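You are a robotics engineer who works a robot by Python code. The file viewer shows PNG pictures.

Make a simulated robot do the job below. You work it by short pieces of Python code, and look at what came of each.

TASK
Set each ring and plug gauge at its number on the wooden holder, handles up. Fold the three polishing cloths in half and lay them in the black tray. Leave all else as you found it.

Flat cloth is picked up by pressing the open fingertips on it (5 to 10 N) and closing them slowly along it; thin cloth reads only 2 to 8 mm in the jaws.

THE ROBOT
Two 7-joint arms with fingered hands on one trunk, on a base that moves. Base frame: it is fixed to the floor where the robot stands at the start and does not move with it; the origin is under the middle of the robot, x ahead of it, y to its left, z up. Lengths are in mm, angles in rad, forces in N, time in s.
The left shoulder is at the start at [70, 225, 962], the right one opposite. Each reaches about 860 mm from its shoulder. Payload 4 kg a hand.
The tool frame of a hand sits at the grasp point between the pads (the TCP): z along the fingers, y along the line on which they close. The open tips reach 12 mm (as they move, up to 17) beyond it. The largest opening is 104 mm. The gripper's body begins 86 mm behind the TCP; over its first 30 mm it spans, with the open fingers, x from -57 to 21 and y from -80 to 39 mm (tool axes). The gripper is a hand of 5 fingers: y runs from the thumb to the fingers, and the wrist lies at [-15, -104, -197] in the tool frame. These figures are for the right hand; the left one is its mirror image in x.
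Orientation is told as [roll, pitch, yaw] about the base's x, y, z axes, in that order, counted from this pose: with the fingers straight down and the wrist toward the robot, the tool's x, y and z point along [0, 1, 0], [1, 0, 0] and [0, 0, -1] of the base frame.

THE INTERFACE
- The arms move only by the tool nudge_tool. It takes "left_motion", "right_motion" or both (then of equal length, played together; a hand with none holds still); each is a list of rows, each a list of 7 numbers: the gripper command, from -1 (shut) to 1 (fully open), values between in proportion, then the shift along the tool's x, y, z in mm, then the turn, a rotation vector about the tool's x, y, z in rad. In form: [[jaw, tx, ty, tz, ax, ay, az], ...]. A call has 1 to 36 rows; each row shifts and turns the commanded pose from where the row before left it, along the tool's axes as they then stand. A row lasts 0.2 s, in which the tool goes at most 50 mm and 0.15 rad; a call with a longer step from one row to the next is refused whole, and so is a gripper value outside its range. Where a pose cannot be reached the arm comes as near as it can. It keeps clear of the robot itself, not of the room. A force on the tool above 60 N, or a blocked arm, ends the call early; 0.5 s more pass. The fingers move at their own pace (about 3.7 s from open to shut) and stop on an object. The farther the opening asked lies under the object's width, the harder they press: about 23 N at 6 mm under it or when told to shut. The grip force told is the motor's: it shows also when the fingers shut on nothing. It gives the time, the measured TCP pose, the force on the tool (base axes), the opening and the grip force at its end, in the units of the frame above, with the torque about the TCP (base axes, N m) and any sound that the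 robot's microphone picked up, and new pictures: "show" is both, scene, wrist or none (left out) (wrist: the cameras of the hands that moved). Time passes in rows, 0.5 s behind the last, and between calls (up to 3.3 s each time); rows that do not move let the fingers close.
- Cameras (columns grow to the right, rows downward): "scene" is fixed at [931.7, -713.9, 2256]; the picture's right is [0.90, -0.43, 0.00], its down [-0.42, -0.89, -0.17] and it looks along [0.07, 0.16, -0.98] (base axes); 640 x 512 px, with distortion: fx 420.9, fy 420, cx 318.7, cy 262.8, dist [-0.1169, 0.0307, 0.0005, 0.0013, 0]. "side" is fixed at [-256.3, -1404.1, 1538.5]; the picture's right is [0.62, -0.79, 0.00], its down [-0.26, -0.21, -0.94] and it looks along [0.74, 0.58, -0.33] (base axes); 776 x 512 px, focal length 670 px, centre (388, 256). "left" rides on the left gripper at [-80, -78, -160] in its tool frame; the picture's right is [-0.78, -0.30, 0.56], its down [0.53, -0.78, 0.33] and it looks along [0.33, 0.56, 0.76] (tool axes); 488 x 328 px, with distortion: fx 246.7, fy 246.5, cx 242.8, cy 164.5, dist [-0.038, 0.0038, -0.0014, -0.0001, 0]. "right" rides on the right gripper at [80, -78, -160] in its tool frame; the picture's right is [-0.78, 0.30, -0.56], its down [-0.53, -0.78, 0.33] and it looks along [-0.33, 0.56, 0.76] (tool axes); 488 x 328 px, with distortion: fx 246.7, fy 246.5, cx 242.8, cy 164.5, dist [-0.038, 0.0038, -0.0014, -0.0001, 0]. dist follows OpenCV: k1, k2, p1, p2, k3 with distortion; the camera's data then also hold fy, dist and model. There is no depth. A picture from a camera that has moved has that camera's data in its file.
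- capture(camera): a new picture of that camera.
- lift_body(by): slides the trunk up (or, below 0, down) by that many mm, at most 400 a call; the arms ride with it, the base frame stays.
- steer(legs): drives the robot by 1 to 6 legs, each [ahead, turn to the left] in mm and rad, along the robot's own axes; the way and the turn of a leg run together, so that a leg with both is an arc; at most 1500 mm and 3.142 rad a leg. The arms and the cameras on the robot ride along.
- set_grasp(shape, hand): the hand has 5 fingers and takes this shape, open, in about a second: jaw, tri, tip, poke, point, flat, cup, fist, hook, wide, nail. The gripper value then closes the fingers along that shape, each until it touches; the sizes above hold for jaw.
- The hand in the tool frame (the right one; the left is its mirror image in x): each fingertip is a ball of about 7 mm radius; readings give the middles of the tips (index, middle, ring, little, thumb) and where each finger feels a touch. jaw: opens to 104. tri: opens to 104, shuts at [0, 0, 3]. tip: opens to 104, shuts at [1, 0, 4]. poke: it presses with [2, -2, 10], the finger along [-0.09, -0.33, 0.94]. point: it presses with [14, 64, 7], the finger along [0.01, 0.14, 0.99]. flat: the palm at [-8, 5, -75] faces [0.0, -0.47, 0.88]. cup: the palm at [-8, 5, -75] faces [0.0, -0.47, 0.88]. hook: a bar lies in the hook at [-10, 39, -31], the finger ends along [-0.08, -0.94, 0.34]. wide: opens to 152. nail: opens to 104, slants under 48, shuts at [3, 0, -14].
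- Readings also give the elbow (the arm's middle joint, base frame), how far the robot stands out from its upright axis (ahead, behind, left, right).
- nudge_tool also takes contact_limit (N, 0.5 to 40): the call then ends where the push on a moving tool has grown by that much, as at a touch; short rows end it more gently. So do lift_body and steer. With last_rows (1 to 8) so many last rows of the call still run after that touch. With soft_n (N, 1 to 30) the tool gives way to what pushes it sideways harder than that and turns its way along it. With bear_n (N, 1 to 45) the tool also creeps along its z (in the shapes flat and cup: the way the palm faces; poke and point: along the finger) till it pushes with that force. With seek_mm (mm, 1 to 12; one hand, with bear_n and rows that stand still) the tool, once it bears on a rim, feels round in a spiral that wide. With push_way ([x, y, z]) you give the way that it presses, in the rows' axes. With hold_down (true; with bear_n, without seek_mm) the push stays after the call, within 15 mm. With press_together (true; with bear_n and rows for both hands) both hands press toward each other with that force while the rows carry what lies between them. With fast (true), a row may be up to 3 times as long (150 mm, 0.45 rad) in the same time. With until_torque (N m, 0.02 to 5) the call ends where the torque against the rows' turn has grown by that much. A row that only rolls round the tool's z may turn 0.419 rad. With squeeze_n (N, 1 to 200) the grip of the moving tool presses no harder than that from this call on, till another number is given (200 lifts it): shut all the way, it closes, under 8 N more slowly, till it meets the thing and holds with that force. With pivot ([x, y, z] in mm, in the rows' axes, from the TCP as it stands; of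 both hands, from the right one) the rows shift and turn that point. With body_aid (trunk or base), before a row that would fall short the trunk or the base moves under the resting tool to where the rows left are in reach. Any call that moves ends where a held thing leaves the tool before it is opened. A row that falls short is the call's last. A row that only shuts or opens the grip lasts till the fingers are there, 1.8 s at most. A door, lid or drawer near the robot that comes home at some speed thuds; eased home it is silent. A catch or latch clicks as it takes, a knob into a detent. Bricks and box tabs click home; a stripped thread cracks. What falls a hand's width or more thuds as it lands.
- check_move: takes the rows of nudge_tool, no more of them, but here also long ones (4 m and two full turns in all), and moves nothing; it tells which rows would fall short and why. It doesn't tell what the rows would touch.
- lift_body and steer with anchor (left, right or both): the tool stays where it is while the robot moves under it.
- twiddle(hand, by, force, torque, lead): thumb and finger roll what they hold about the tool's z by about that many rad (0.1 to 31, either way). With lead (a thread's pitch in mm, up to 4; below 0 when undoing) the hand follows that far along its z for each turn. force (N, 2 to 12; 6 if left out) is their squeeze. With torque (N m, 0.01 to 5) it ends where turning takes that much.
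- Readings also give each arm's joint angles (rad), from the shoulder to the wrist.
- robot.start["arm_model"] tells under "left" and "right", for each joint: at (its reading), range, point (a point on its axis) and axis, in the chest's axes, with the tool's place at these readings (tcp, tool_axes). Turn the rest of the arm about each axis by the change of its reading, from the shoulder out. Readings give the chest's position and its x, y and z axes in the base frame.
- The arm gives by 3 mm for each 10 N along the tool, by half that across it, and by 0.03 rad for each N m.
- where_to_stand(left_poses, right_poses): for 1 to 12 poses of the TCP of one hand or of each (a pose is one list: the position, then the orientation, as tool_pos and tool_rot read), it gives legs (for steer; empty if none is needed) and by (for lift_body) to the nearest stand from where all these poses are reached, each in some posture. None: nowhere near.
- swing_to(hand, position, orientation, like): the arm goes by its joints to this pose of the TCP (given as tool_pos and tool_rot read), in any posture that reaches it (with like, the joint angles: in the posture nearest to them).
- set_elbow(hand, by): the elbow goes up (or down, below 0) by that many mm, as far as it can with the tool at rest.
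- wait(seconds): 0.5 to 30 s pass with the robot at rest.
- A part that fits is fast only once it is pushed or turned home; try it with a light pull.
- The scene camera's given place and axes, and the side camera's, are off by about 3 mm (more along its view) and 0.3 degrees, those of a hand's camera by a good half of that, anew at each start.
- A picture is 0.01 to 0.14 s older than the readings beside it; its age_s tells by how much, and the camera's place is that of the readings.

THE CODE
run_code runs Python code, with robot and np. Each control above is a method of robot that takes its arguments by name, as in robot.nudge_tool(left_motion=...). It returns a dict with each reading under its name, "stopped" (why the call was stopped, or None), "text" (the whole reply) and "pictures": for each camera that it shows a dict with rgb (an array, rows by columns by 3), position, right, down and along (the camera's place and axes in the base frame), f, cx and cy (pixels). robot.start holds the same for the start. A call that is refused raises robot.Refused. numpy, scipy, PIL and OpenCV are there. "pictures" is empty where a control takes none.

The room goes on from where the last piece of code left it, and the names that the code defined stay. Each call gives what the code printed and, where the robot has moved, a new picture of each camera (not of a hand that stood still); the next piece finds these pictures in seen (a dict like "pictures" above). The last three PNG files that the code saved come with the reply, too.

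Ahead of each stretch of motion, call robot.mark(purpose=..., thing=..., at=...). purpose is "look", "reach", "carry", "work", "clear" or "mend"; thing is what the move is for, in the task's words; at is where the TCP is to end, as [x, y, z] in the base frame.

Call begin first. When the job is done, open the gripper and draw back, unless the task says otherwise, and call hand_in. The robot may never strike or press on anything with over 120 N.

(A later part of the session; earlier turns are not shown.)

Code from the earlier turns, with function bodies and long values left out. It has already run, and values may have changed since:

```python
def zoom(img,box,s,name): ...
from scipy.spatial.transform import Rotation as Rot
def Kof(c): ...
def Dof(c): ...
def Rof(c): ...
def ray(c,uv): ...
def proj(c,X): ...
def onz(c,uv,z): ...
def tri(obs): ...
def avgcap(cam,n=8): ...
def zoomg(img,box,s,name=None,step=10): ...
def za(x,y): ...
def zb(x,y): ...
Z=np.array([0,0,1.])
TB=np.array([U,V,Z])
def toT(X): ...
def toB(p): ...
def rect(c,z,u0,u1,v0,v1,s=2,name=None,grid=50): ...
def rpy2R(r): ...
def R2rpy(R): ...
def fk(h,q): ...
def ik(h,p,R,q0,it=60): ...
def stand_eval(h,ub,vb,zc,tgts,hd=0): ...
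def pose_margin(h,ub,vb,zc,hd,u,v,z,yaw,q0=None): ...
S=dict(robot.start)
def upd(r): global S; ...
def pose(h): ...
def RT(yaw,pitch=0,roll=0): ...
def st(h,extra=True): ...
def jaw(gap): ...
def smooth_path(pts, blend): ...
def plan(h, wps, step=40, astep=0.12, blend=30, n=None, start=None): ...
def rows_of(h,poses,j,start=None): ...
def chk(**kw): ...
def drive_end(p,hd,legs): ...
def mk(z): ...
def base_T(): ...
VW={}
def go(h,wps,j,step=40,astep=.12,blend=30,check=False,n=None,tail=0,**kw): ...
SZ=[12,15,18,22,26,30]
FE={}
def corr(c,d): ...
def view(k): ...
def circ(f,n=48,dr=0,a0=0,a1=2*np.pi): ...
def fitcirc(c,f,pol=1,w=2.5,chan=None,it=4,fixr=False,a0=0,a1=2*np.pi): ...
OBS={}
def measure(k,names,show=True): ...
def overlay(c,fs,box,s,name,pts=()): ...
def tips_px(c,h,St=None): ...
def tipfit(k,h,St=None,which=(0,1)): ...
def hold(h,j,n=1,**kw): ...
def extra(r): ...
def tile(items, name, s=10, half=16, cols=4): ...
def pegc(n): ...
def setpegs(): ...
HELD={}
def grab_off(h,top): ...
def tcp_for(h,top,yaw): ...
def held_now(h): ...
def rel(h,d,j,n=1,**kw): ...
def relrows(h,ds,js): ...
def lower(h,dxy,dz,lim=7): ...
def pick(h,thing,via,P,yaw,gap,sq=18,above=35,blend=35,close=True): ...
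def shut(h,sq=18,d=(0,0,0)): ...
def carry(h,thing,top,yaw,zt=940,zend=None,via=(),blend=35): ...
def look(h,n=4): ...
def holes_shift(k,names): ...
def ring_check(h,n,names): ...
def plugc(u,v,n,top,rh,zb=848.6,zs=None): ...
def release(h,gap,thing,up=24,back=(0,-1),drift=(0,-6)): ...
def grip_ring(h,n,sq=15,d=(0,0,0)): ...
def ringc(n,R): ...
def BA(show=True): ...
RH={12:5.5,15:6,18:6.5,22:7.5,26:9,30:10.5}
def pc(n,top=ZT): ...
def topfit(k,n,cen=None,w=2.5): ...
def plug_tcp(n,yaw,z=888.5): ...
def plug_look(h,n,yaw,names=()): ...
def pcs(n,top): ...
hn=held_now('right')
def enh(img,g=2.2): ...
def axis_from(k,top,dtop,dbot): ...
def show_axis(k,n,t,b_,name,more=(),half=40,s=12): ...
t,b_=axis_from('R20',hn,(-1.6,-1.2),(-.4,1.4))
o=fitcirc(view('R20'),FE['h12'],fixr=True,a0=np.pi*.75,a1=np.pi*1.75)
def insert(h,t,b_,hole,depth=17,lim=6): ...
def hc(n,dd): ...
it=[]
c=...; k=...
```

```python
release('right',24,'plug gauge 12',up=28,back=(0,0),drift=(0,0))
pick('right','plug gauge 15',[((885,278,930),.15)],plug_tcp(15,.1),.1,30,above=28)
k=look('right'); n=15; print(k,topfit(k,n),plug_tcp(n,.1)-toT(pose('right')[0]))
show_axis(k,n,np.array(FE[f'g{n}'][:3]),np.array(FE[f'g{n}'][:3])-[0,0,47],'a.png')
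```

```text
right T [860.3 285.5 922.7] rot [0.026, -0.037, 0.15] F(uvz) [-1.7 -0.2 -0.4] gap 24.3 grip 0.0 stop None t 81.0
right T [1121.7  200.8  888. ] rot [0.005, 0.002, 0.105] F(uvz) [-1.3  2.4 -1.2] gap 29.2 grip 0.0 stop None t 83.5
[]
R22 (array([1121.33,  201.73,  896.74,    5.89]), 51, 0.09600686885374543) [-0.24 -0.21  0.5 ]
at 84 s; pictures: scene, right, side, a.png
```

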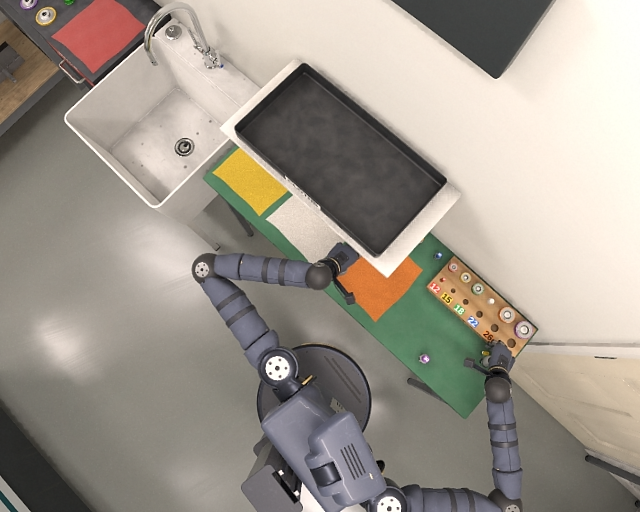

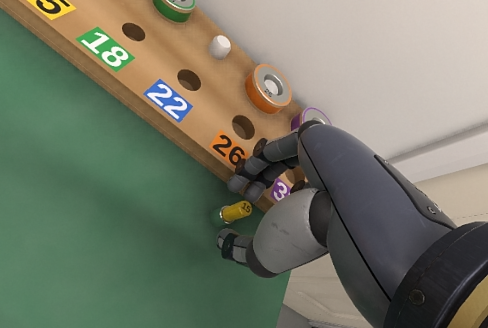

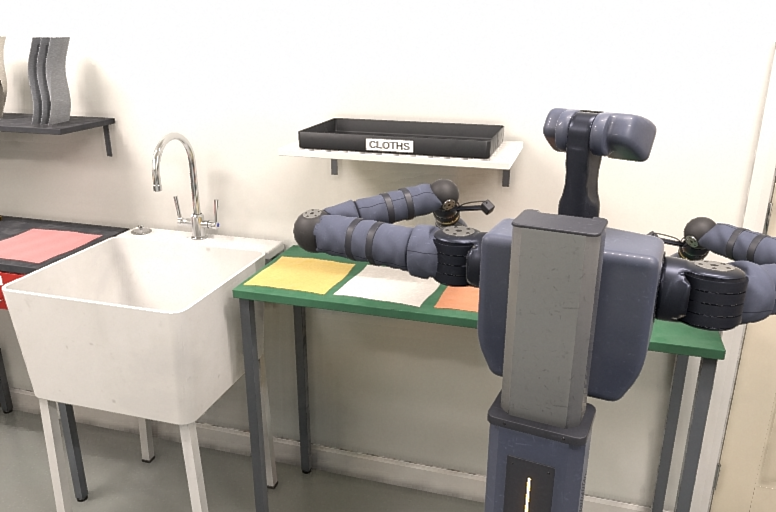

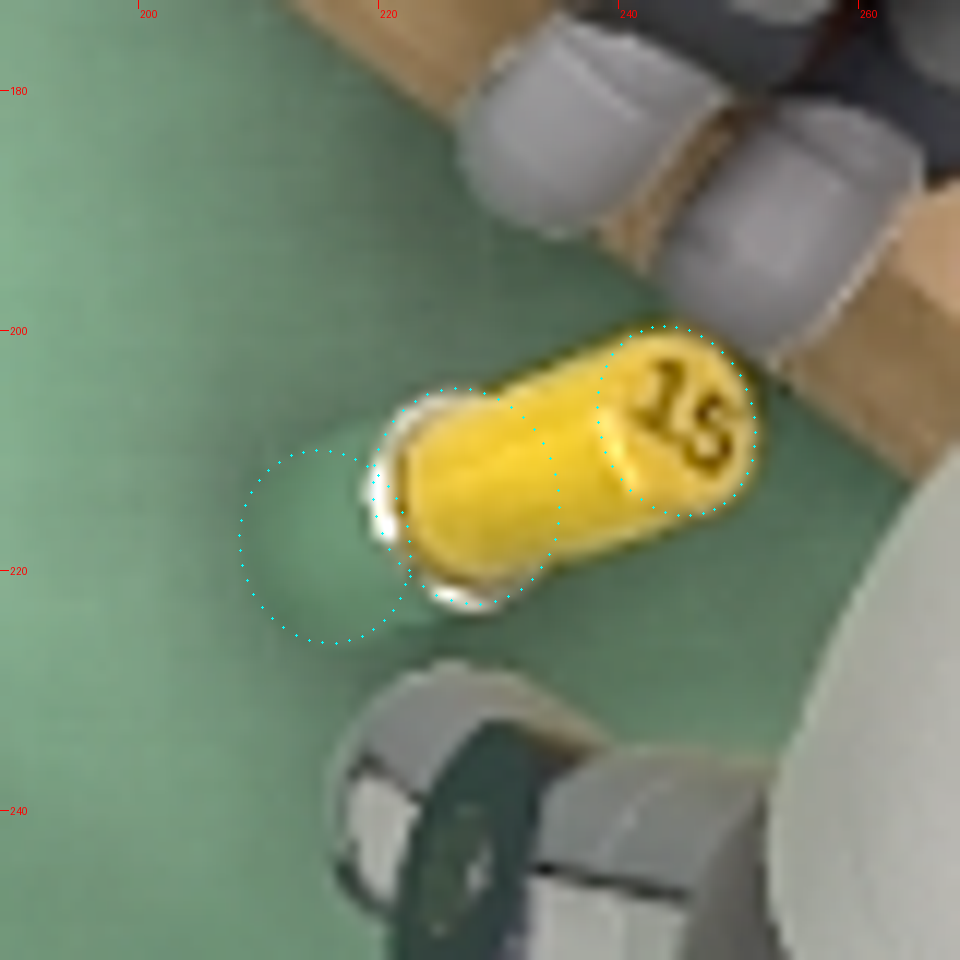

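```python
def hover_plug(h,n,yaw,zt=932,via=(),names=None):
    carry(h,f'plug gauge {n}',[*FE[f'h{n}'][:2],873.3+48+7],yaw,zt=zt,zend=897,via=via)
    k=look(h,8); print(k); sh=holes_shift(k,names or [f'h{m}' for m in SZ if m>n]); hn=held_now(h); print(hn,S[h+'_fingertips'])
    show_axis(k,n,hn,hn-[0,0,47],'a.png',[FE[f'h{n}']]); return k,hn
shut('right',8); grab_off('right',FE['g15'][:3])
k,hn=hover_plug('right',15,.1)
```

```text
right T [1121.5  200.9  887.8] rot [0.005, 0.002, 0.105] F(uvz) [-1.2  2.4 -1.1] gap 4.9 grip 6.4 stop None t 85.4
   q [1.491, 0.808, -1.511, 1.81, 1.054, -1.122, 0.846] elbow [1367. -122. 1082.] chest [ 874. -361. 1100.]
['left_mean force: [-1.34, -1.35, -0.28]', 'right_mean force: [1.85, 2.05, -1.08]', 'right_touch: [[4.9, 3.1, 3.5], [-4.0, 4.0, 3.6], -, -, [0.6, -6.1, 1.6]]']
held offset (tool) [ 0.12  1.02 -8.94]
right T [911.4 287.7 919.5] rot [-0.002, 0.004, 0.096] F(uvz) [-2.1 -0.  -1.7] gap 2.6 grip 7.6 stop None t 87.6
   q [1.569, 0.129, -1.51, 1.264, 1.035, -1.23, 0.956] elbow [1181.   -4. 1100.] chest [ 874. -361. 1099.]
['right_touch: [[3.9, 1.5, 4.3], [-5.1, 4.9, 4.6], -, -, [1.0, -4.8, 2.2]]']
R23
   h22 [-0.23 -0.11] 11.55 64 0.11
   h26 [-0.23 -0.06] 13.59 64 0.13
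[911.14 288.72 928.44] [[9.2, 5.0, 4.0], [-9.1, 8.7, 3.5], [-25.3, -3.8, -66.0], [-37.0, -5.8, -70.8], [0.6, -10.9, 2.9]]
at 88 s; pictures: scene, right, side, a.png
```

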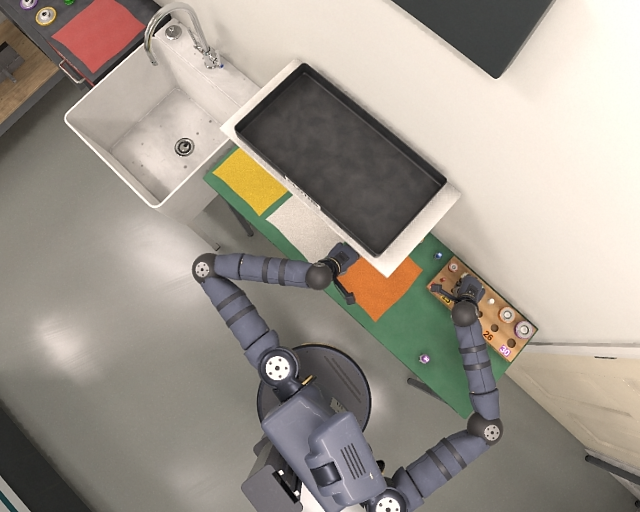

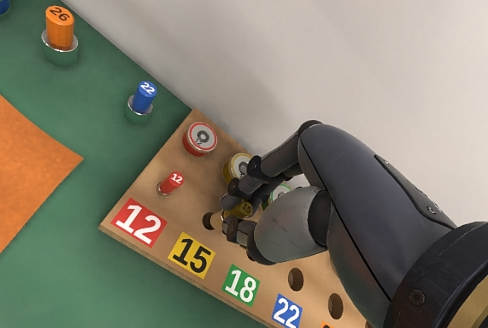

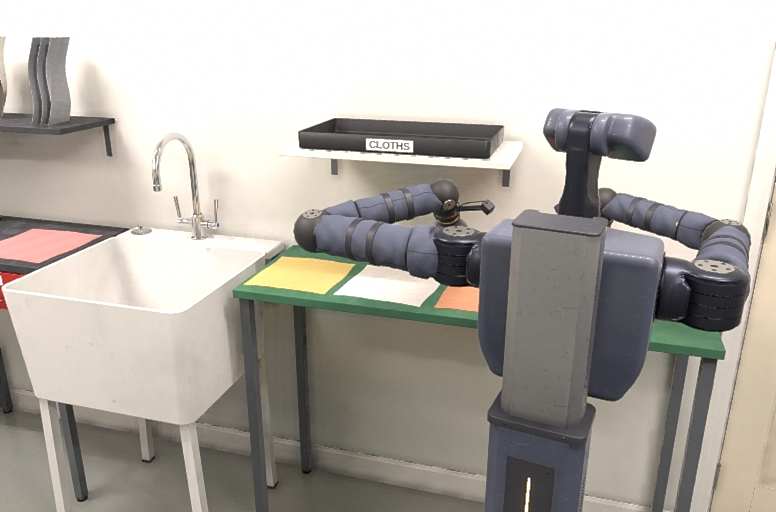

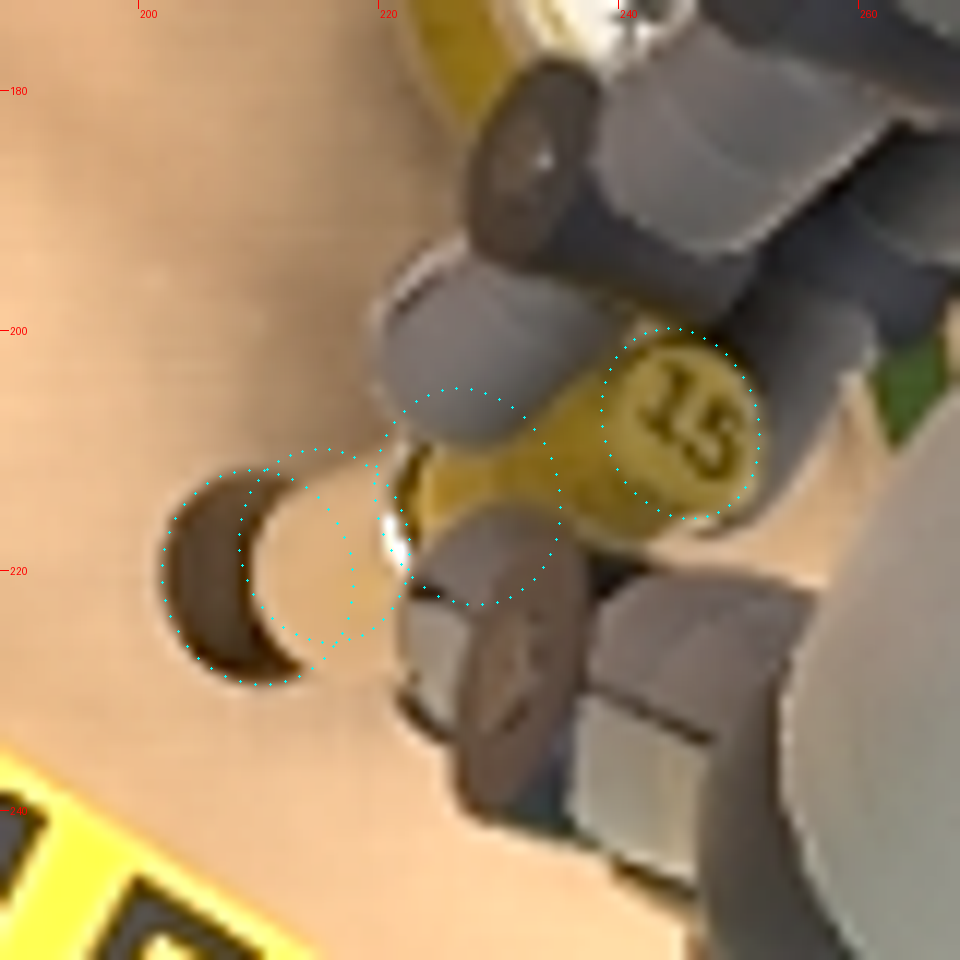

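```python
def foot_fit(k,n,hn,dtop=(0,0),dbot=(0,0),span=50,auto_top=False):
    c=view(k); cp=toT(c['position']); ang=np.arctan2(cp[1]-hn[1],cp[0]-hn[0]); sp=np.radians(span)
    top=toT(onz(c,proj(c,toB(hn))+dtop,hn[2]))
    if auto_top:
        o=topfit(k,n,top,w=1.5); print('top fit',o); top=o[0][:3]
    bot=hn-[0,0,46.3]; bot=toT(onz(c,proj(c,toB(bot))+dbot,bot[2]))
    o=fitcirc(c,[*bot,n/2],pol=-1,fixr=True,a0=ang-sp,a1=ang+sp,w=2); print('foot',o)
    oh=fitcirc(c,FE[f'h{n}'],fixr=True,a0=ang-1.4,a1=ang+1.4,w=1.5); print('hole',oh,np.round(FE[f'h{n}'][:2],2))
    b_=o[0][:3]; b_=top+(b_-top)*47/46.3; a=(top-b_)/47; print('top',top.round(2),'foot',b_.round(2),'lean',np.degrees(a[:2]).round(1))
    show_axis(k,n,top,b_,'a.png',[oh[0]]); return top,b_,oh[0][:2]
t,b_,hole=foot_fit(k,15,hn,(.1,.5),(1.1,2.7))
```

```text
foot (array([913.16, 287.15, 882.14,   7.5 ]), 62, 0.002216062726645429)
hole (array([910.41, 286.91, 873.26,   8.15]), 64, 0.08989607787121212) [910.53 287.05]
top [911.39 288.42 928.44] foot [913.19 287.13 881.44] lean [-2.2  1.6]
at 88 s; pictures: a.png
```

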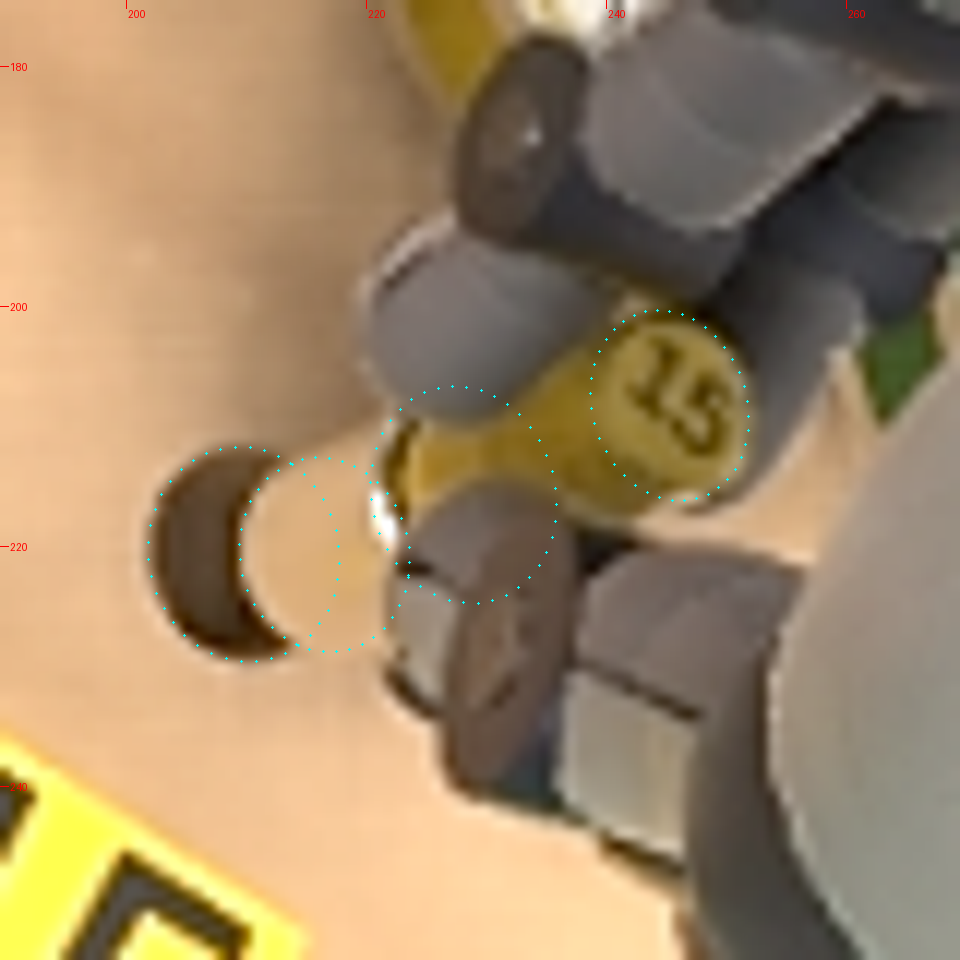

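```python
insert('right',t,b_,hole,depth=16.8)
```

```text
['right_touch: [[2.9, 2.0, 4.0], [-5.6, 5.3, 3.6], -, -, [0.5, -5.3, 2.7]]']
right T [910.1 286.4 895.5] rot [0.033, -0.031, 0.096] F(uvz) [-2.3  1.7 -0.3] gap 2.6 grip 7.7 stop None t 89.3
top now [910.5 286.8 904.5] depth 16.8
at 89 s; pictures: scene, right, side
```

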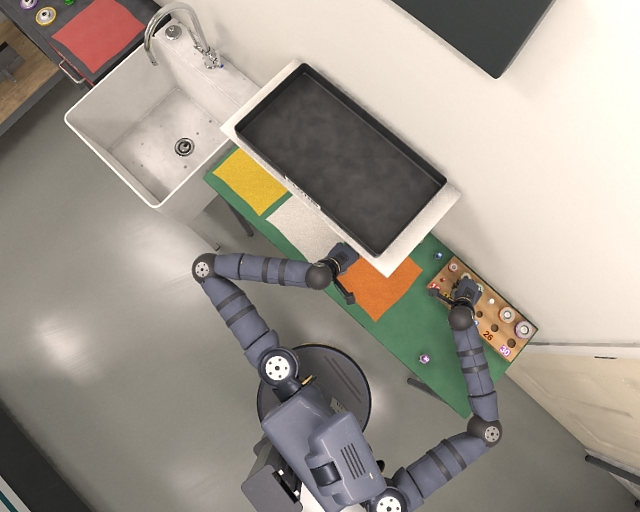

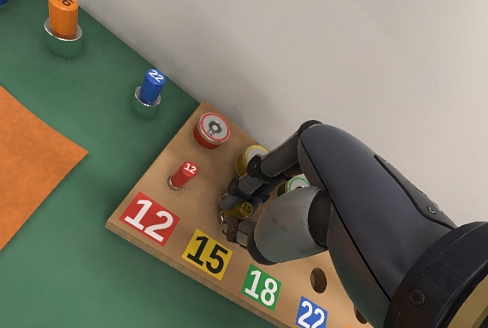

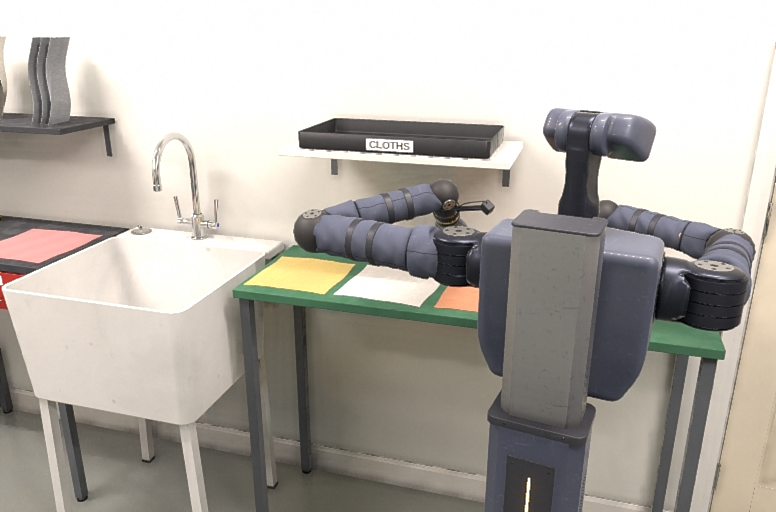

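```python
release('right',24,'plug gauge 15',up=28,back=(0,0),drift=(0,0))
pick('right','plug gauge 30',[((918,262,930),.1)],plug_tcp(30,.1,891),.1,38,above=26)
k=look('right'); n=30; o=topfit(k,n); print(k,o,plug_tcp(n,.1,891)-toT(pose('right')[0]))
show_axis(k,n,np.array(FE[f'g{n}'][:3]),np.array(FE[f'g{n}'][:3])-[0,0,47],'a.png')
```

```text
right T [910.2 286.2 923.9] rot [0.033, -0.031, 0.096] F(uvz) [ 0.9  2.5 -3.7] gap 25.5 grip 0.0 stop None t 91.4
right T [985.2  52.8 889.8] rot [0.0, 0.0, 0.096] F(uvz) [-0.7  0.3  0.2] gap 38.1 grip 0.2 stop None t 93.7
[]
R24 (array([985.18,  54.04, 896.56,  10.59]), 61, 0.2002117060887958) [0.21 0.11 1.2 ]
at 94 s; pictures: scene, right, side, a.png
```

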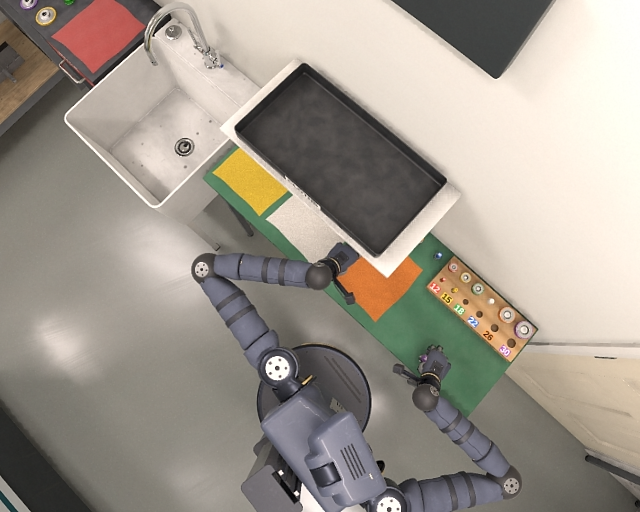

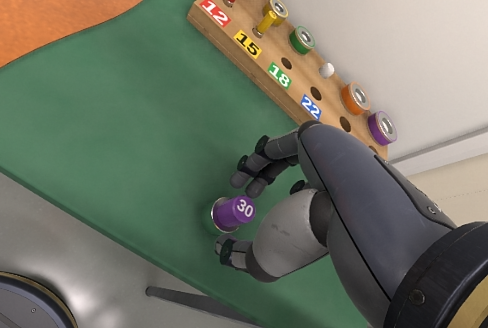

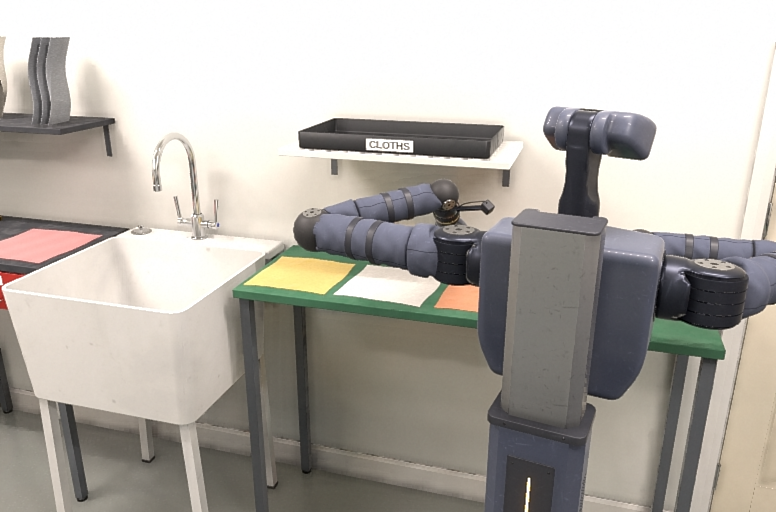

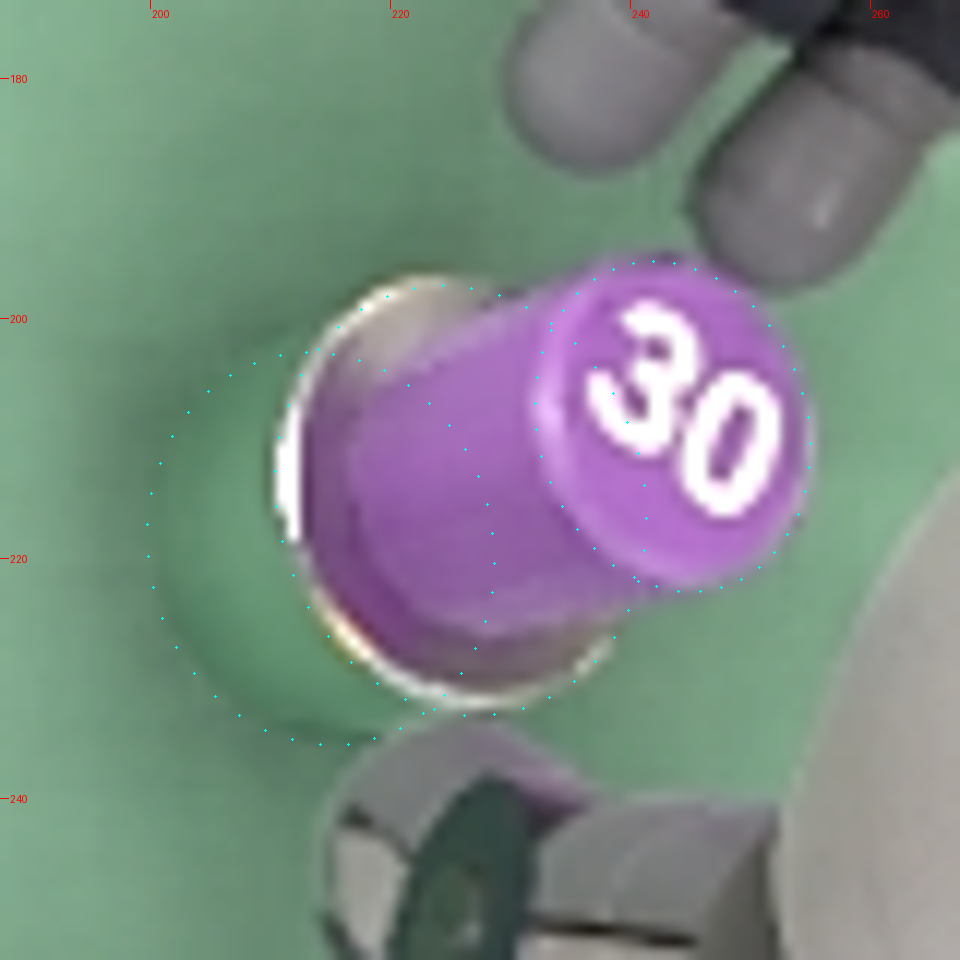

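```python
shut('right',12); grab_off('right',[985.2,54.0,896.6])
k,hn=hover_plug('right',30,0.05,names=['h22','h26'])
```

```text
right T [984.9  53.  889.6] rot [0.0, 0.0, 0.098] F(uvz) [-0.7  1.  -1.6] gap 13.0 grip 9.7 stop None t 95.6
   q [1.508, 0.602, -1.567, 2.316, 0.869, -1.513, 1.477] elbow [1320.  -73. 1085.] chest [ 874. -361. 1102.]
['left_mean force: [-0.95, -0.2, -0.34]', 'right_mean force: [0.36, 0.95, -0.14]', 'right_touch: [[6.4, 7.5, 3.6], [-7.1, 8.1, 3.9], -, -, [1.4, -10.2, 2.7]]']
held offset (tool) [-0.38  0.95 -7.  ]
right T [1167.5  286.6  921.5] rot [0.002, 0.0, 0.053] F(uvz) [-1.1  2.1 -1.4] gap 12.1 grip 12.2 stop None t 98.3
   q [1.546, 0.674, -1.475, 1.396, 1.201, -1.091, 0.586] elbow [1338.  -89. 1096.] chest [ 874. -360. 1100.]
['right_touch: [[6.5, 7.6, 3.6], [-7.4, 8.3, 4.2], -, -, [1.4, -11.8, 2.7]]']
R25
   h22 [ 0.16 -0.31] 11.64 64 0.07
   h26 [ 0.1  -0.26] 13.62 64 0.08
[1167.83  287.54  928.5 ] [[7.8, 10.5, 4.0], [-9.8, 11.9, 4.4], [-25.2, -5.0, -64.4], [-36.8, -6.4, -71.1], [1.4, -16.0, 4.0]]
at 98 s; pictures: scene, right, side, a.png
```

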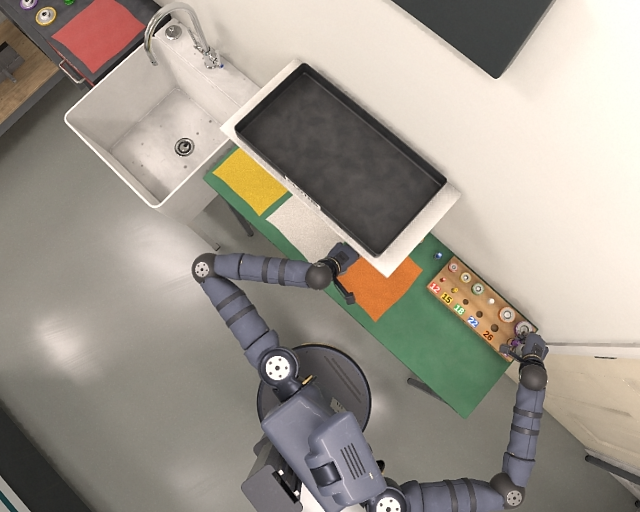

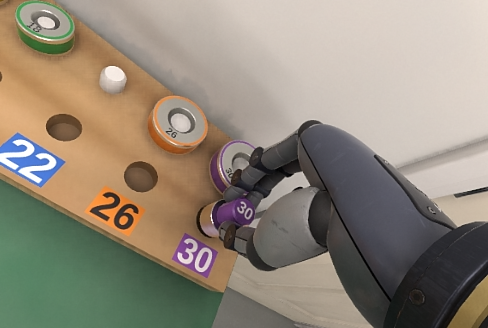

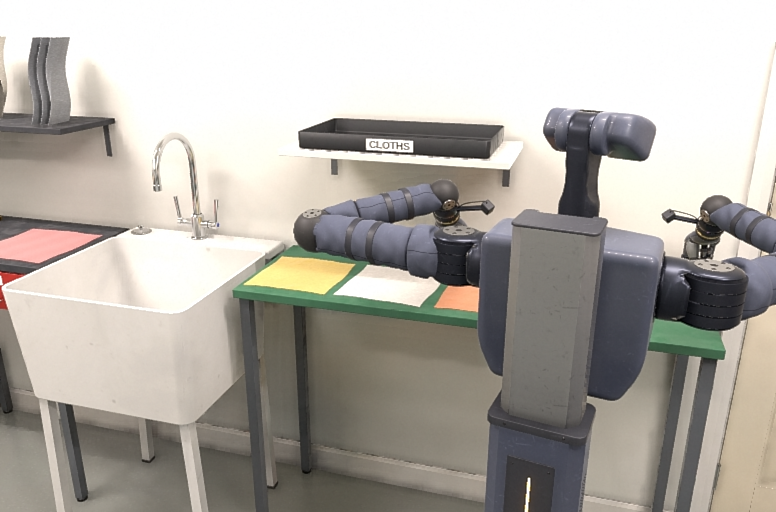

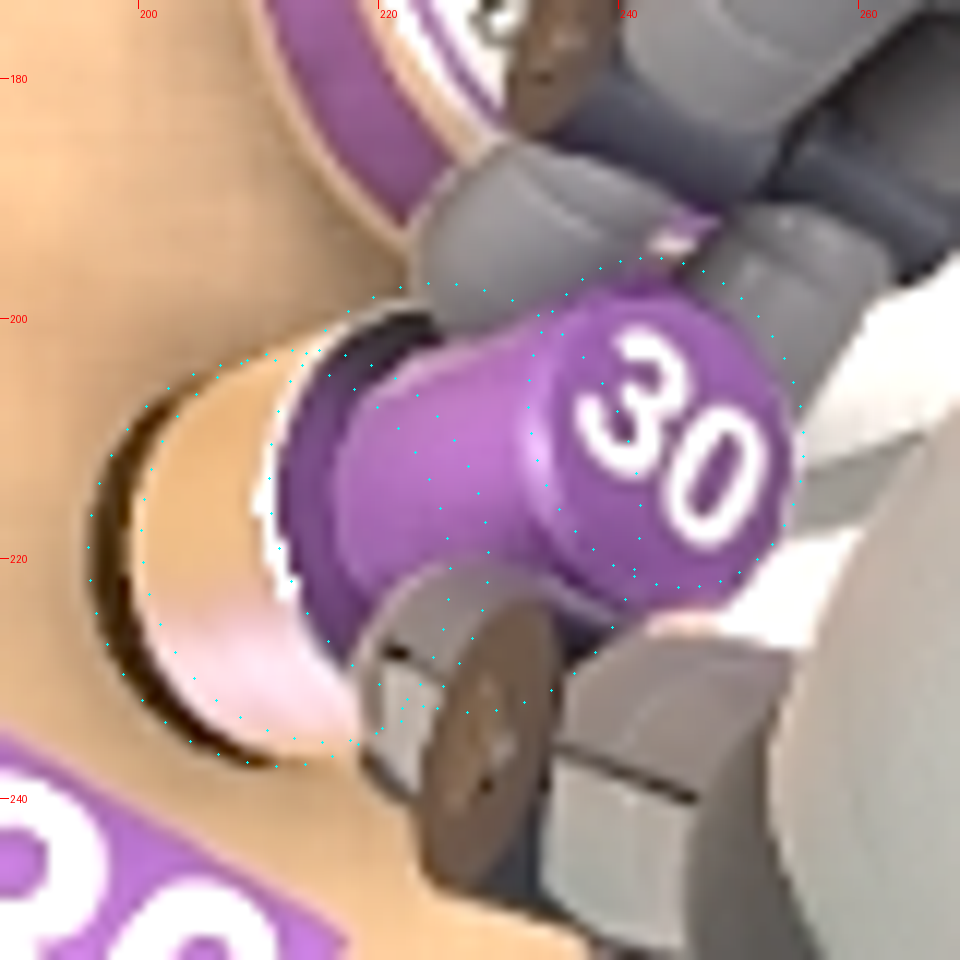

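```python
t,b_,hole=foot_fit(k,30,hn,(-1.0,2.3),(-.7,1.7),span=55)
```

```text
foot (array([1167.5,  285.9,  882.2,   15. ]), 64, 0.08716648322039955)
hole (array([1168.26,  287.57,  873.26,   15.65]), 60, 0.09372624974935917) [1168.15  287.79]
top [1167.75  285.44  928.5 ] foot [1167.5   285.91  881.5 ] lean [ 0.3 -0.6]
at 98 s; pictures: a.png
```

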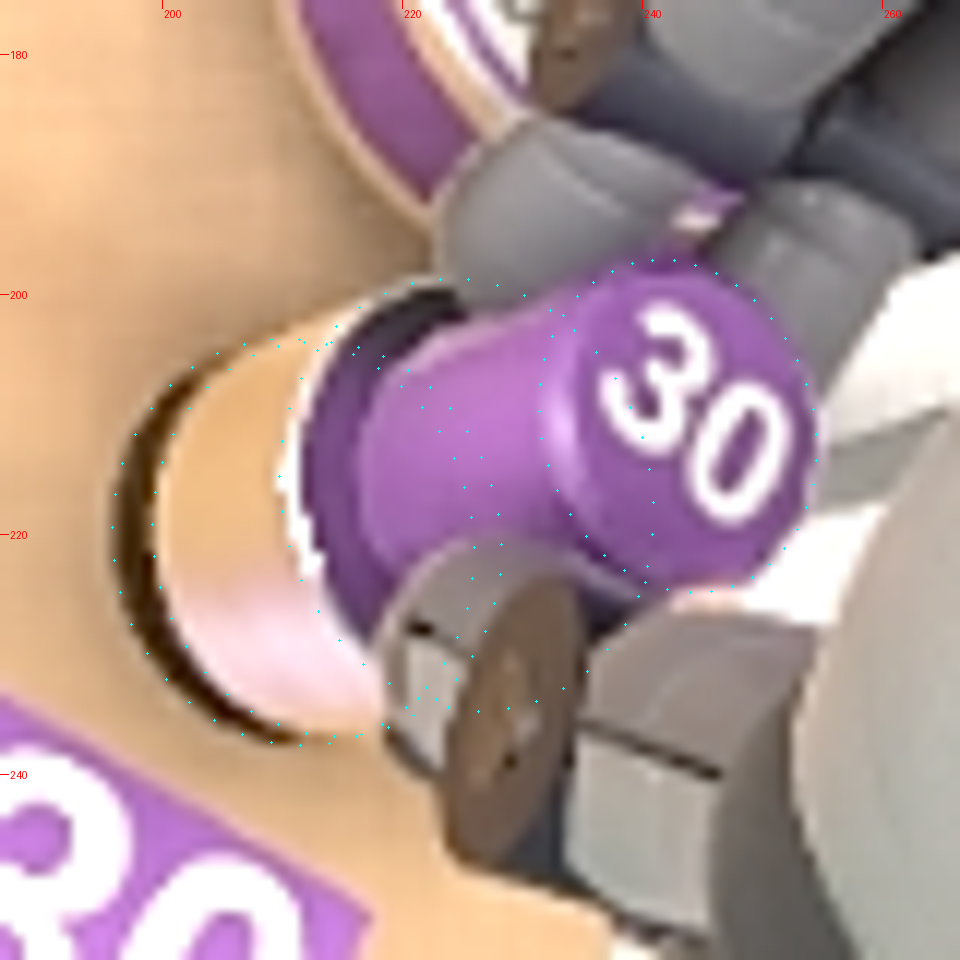

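```python
insert('right',t,b_,hole,depth=16.8)
```

```text
['right_touch: [[6.3, 6.8, 3.5], [-6.4, 7.6, 4.1], -, -, [0.1, -11.0, 3.2]]']
right T [1168.4  288.4  897.9] rot [-0.003, 0.007, 0.051] F(uvz) [-0.3  0.3 -0.8] gap 11.6 grip 11.8 stop None t 100.0
top now [1168.6  287.3  904.9] depth 16.3
at 100 s; pictures: scene, right, side
```

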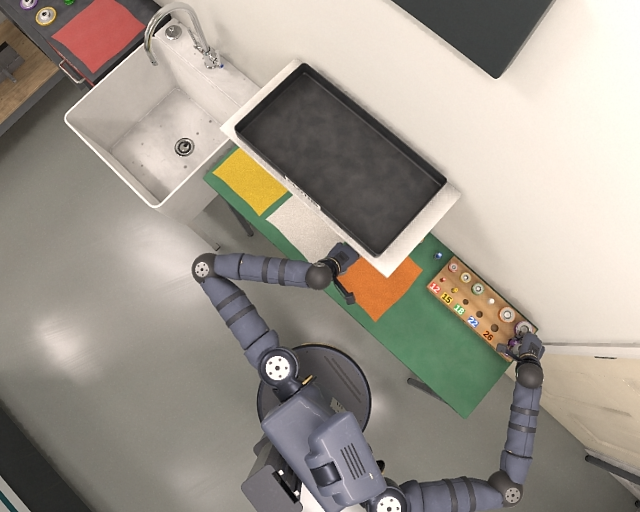

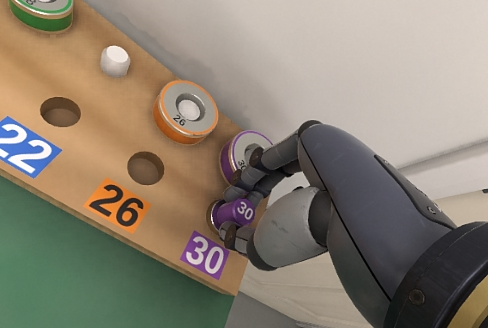

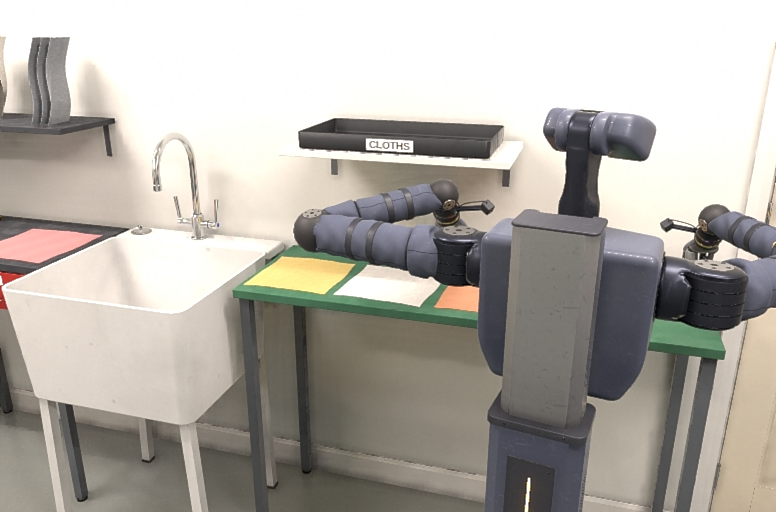

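```python
p=toT(pose('right')[0])
robot.mark(purpose='clear',thing='plug gauge 30',at=toB([1265,80,950]).tolist())
rows=relrows('right',[[0,0,0]],[jaw(27)])
ps=plan('right',[(p+[0,0,34],None),((1265,80,950),-.15)],blend=15)
ps=[(toB(p+[0,0,5]),pose('right')[1])]+ps
rows+=rows_of('right',ps,jaw(27))
t_=robot.check_move(right_motion=rows)['text']; print(t_[:60])
r=upd(robot.nudge_tool(right_motion=rows)); st('right'); extra(r)
for k in('R20','R21'):
    o=fitcirc(view(k),FE['r22']); print(k,o)
    if o is not None and o[1]>50: OBS[k,'r22']=(proj(view(k),toB(o[0][:3])),0)
BA(); setpegs()
robot.mark(purpose='reach',thing='ring gauge 22',at=toB([*FE['r22'][:2],863.5]).tolist())
go('left',[((615,200,930),.25),((FE['r22'][0],FE['r22'][1]-4,915),.55),((FE['r22'][0],FE['r22'][1]-2,892),.55)],jaw(54),check=True); st('left')
k=look('left',6); print(k); zoomg(VW[k]['rgb'],(0,0,488,328),3,'a.png',20)
```

```text
every row is in reach
right fingertips at the last pose, as 
right T [1264.2   79.6  950.4] rot [-0.005, -0.002, -0.152] F(uvz) [-0.8  0.3 -2.3] gap 26.4 grip 0.0 stop None t 103.2
   q [1.593, 1.335, -1.424, 2.145, 1.187, -1.269, 0.852] elbow [1435. -280. 1103.] chest [ 874. -361. 1098.]
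[]
R20 (array([640.15, 336.49, 868.01,  10.96]), 64, 0.09832747621999438)
R21 None
cost 13.2 n 300
right [-0.75 -0.42 -0.2 ] [ 1.3 -0.8 -1. ]
left [ 1.79  1.06 -0.46] [ 1.5 -2.4  0.4]
{'g12': [818.9, 59.3, 896.6], 'g15': [1121.3, 201.9, 896.6], 'g22': [796.9, 341.9, 896.1], 'g26': [714.1, 343.1, 896.3], 'g30': [985.3, 53.6, 896.5], 'h12': [859.3, 287.0, 873.1], 'h15': [910.6, 287.1, 873.1], 'h18': [965.7, 287.3, 873.1], 'h22': [1026.4, 287.4, 873.1], 'h26': [1094.1, 287.6, 873.1], 'h30': [1168.2, 287.8, 873.1], 'r12': [925.2, 52.7, 866.6], 'r15': [869.0, 194.3, 867.8], 'r18': [980.8, 119.9, 868.0], 'r22': [641.0, 336.7, 868.9], 'r26': [1152.4, 120.4, 868.0], 'r30': [1061.6, 52.2, 867.9]}
["left joints allow a turn about the tool's z of: [2.269, -1.571]"]
left T [640.7 335.4 891.7] rot [0.003, 0.0, 0.552] F(uvz) [1.6 0.  2. ] gap 52.9 grip 0.0 stop None t 105.3
   q [1.47, 0.831, -1.45, 1.497, 0.866, -1.484, 1.382] elbow [ 472.   12. 1078.] chest [ 874. -361. 1100.]
L1
at 105 s; pictures: scene, right, left, side, a.png
```

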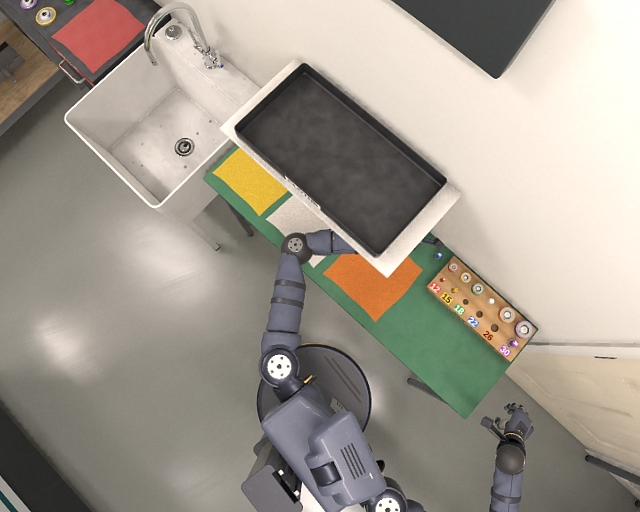

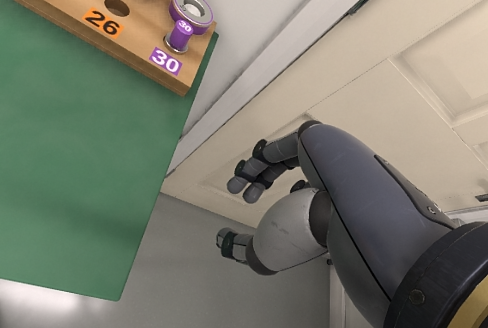

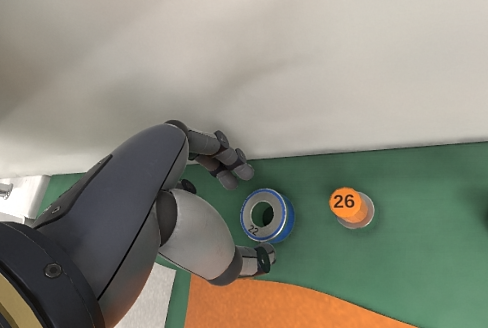

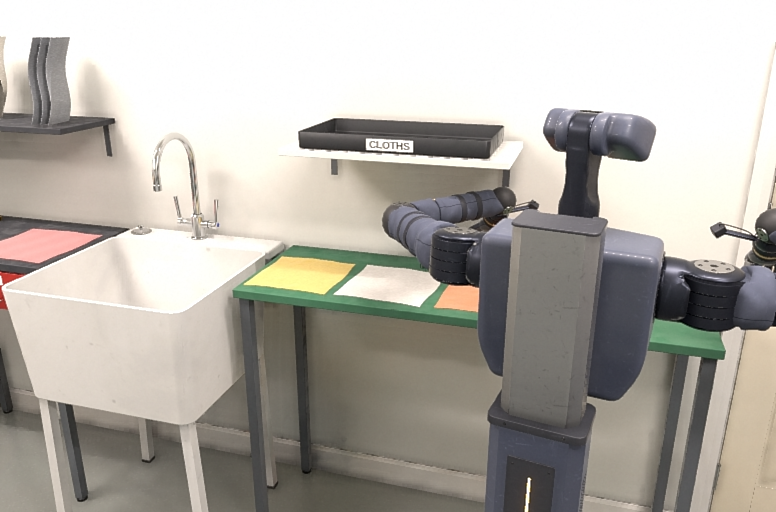

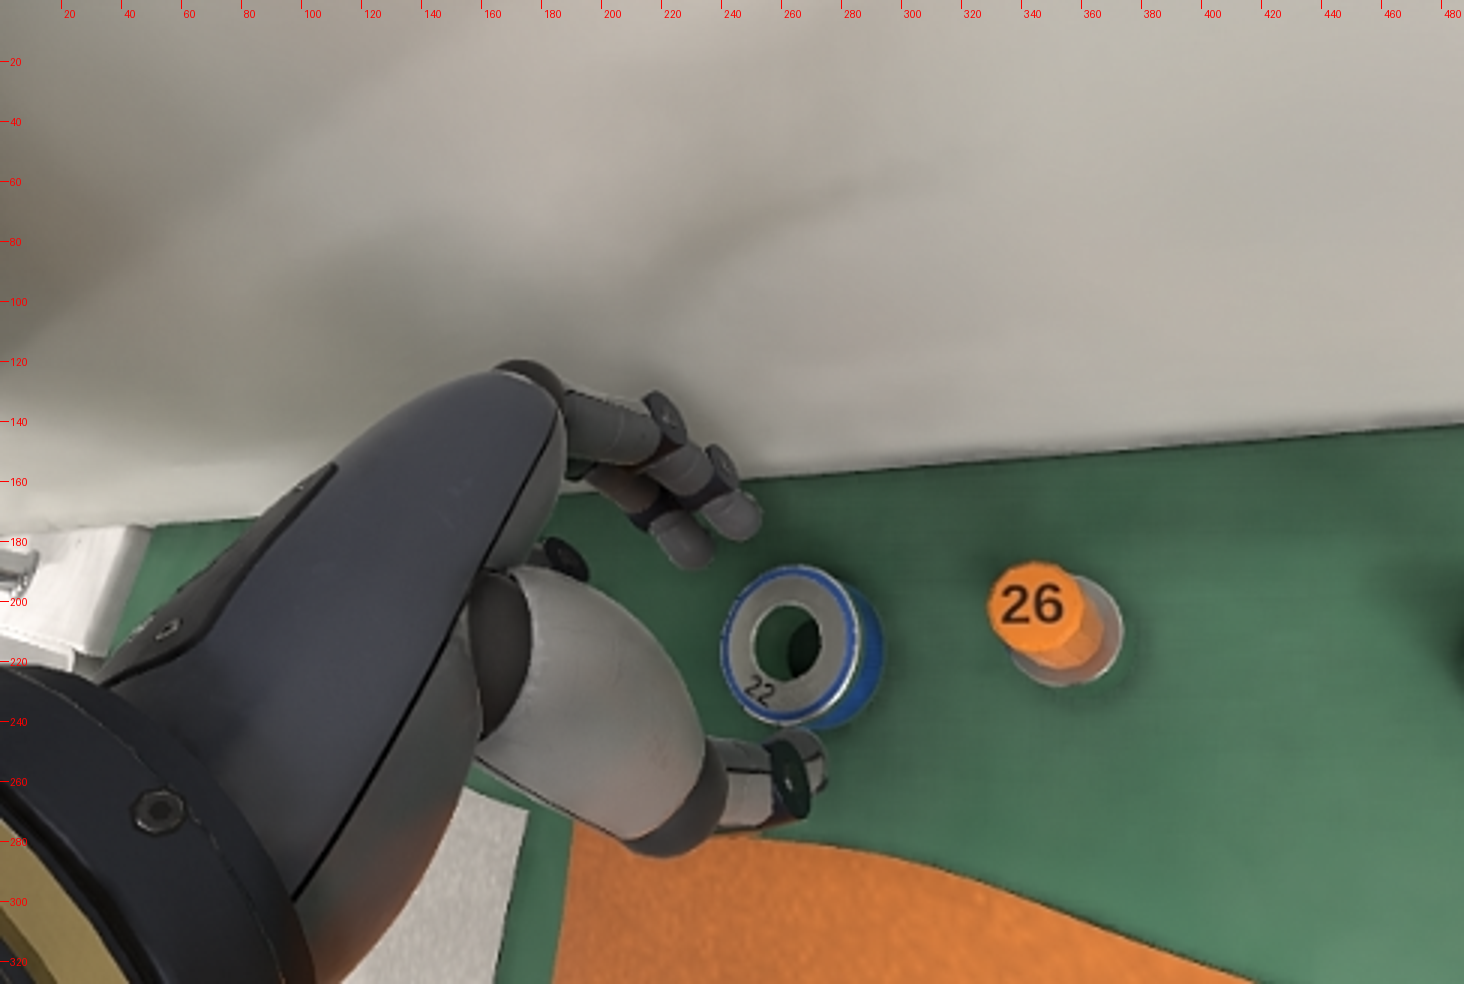

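```python
measure('L1',['r22']); o=topfit('L1',26); print(o); OBS['L1','g26']=(proj(view('L1'),toB(o[0][:3])),0)
tipfit('L1','left'); BA(); setpegs()
overlay(view('L1'),[FE['r22'],[*FE['r22'][:2],FE['r22'][2]-2,22]]+pcs(26,FE['g26']),(200,140,390,280),7,'a.png',tips_px(view('L1'),'left'))
```

```text
L1 r22 [642.1  335.89 868.92  10.85] d [ 1.12 -0.8 ] 64 0.1 
(array([715.37, 343.07, 896.32,   9.18]), 55, 0.11663685168488946)
tip 0 37 d px [0.62 1.23] r 7.91 8.16
tip 1 39 d px [0.63 0.27] r 8.54 7.91
cost 13.4 n 314
right [-0.76 -0.41 -0.15] [ 1.3 -0.7 -1. ]
left [1.37 0.92 0.27] [ 1.  -2.3 -1.1]
{'g12': [818.9, 59.3, 896.6], 'g15': [1121.3, 201.9, 896.6], 'g22': [796.9, 341.9, 896.0], 'g26': [714.0, 343.3, 896.1], 'g30': [985.3, 53.6, 896.5], 'h12': [859.3, 287.0, 873.1], 'h15': [910.6, 287.1, 873.1], 'h18': [965.7, 287.3, 873.1], 'h22': [1026.4, 287.4, 873.1], 'h26': [1094.1, 287.6, 873.1], 'h30': [1168.2, 287.8, 873.1], 'r12': [925.2, 52.8, 866.6], 'r15': [869.0, 194.3, 867.8], 'r18': [980.8, 119.9, 868.0], 'r22': [641.2, 336.0, 869.6], 'r26': [1152.4, 120.4, 868.0], 'r30': [1061.6, 52.2, 868.0]}
at 105 s; pictures: a.png
```

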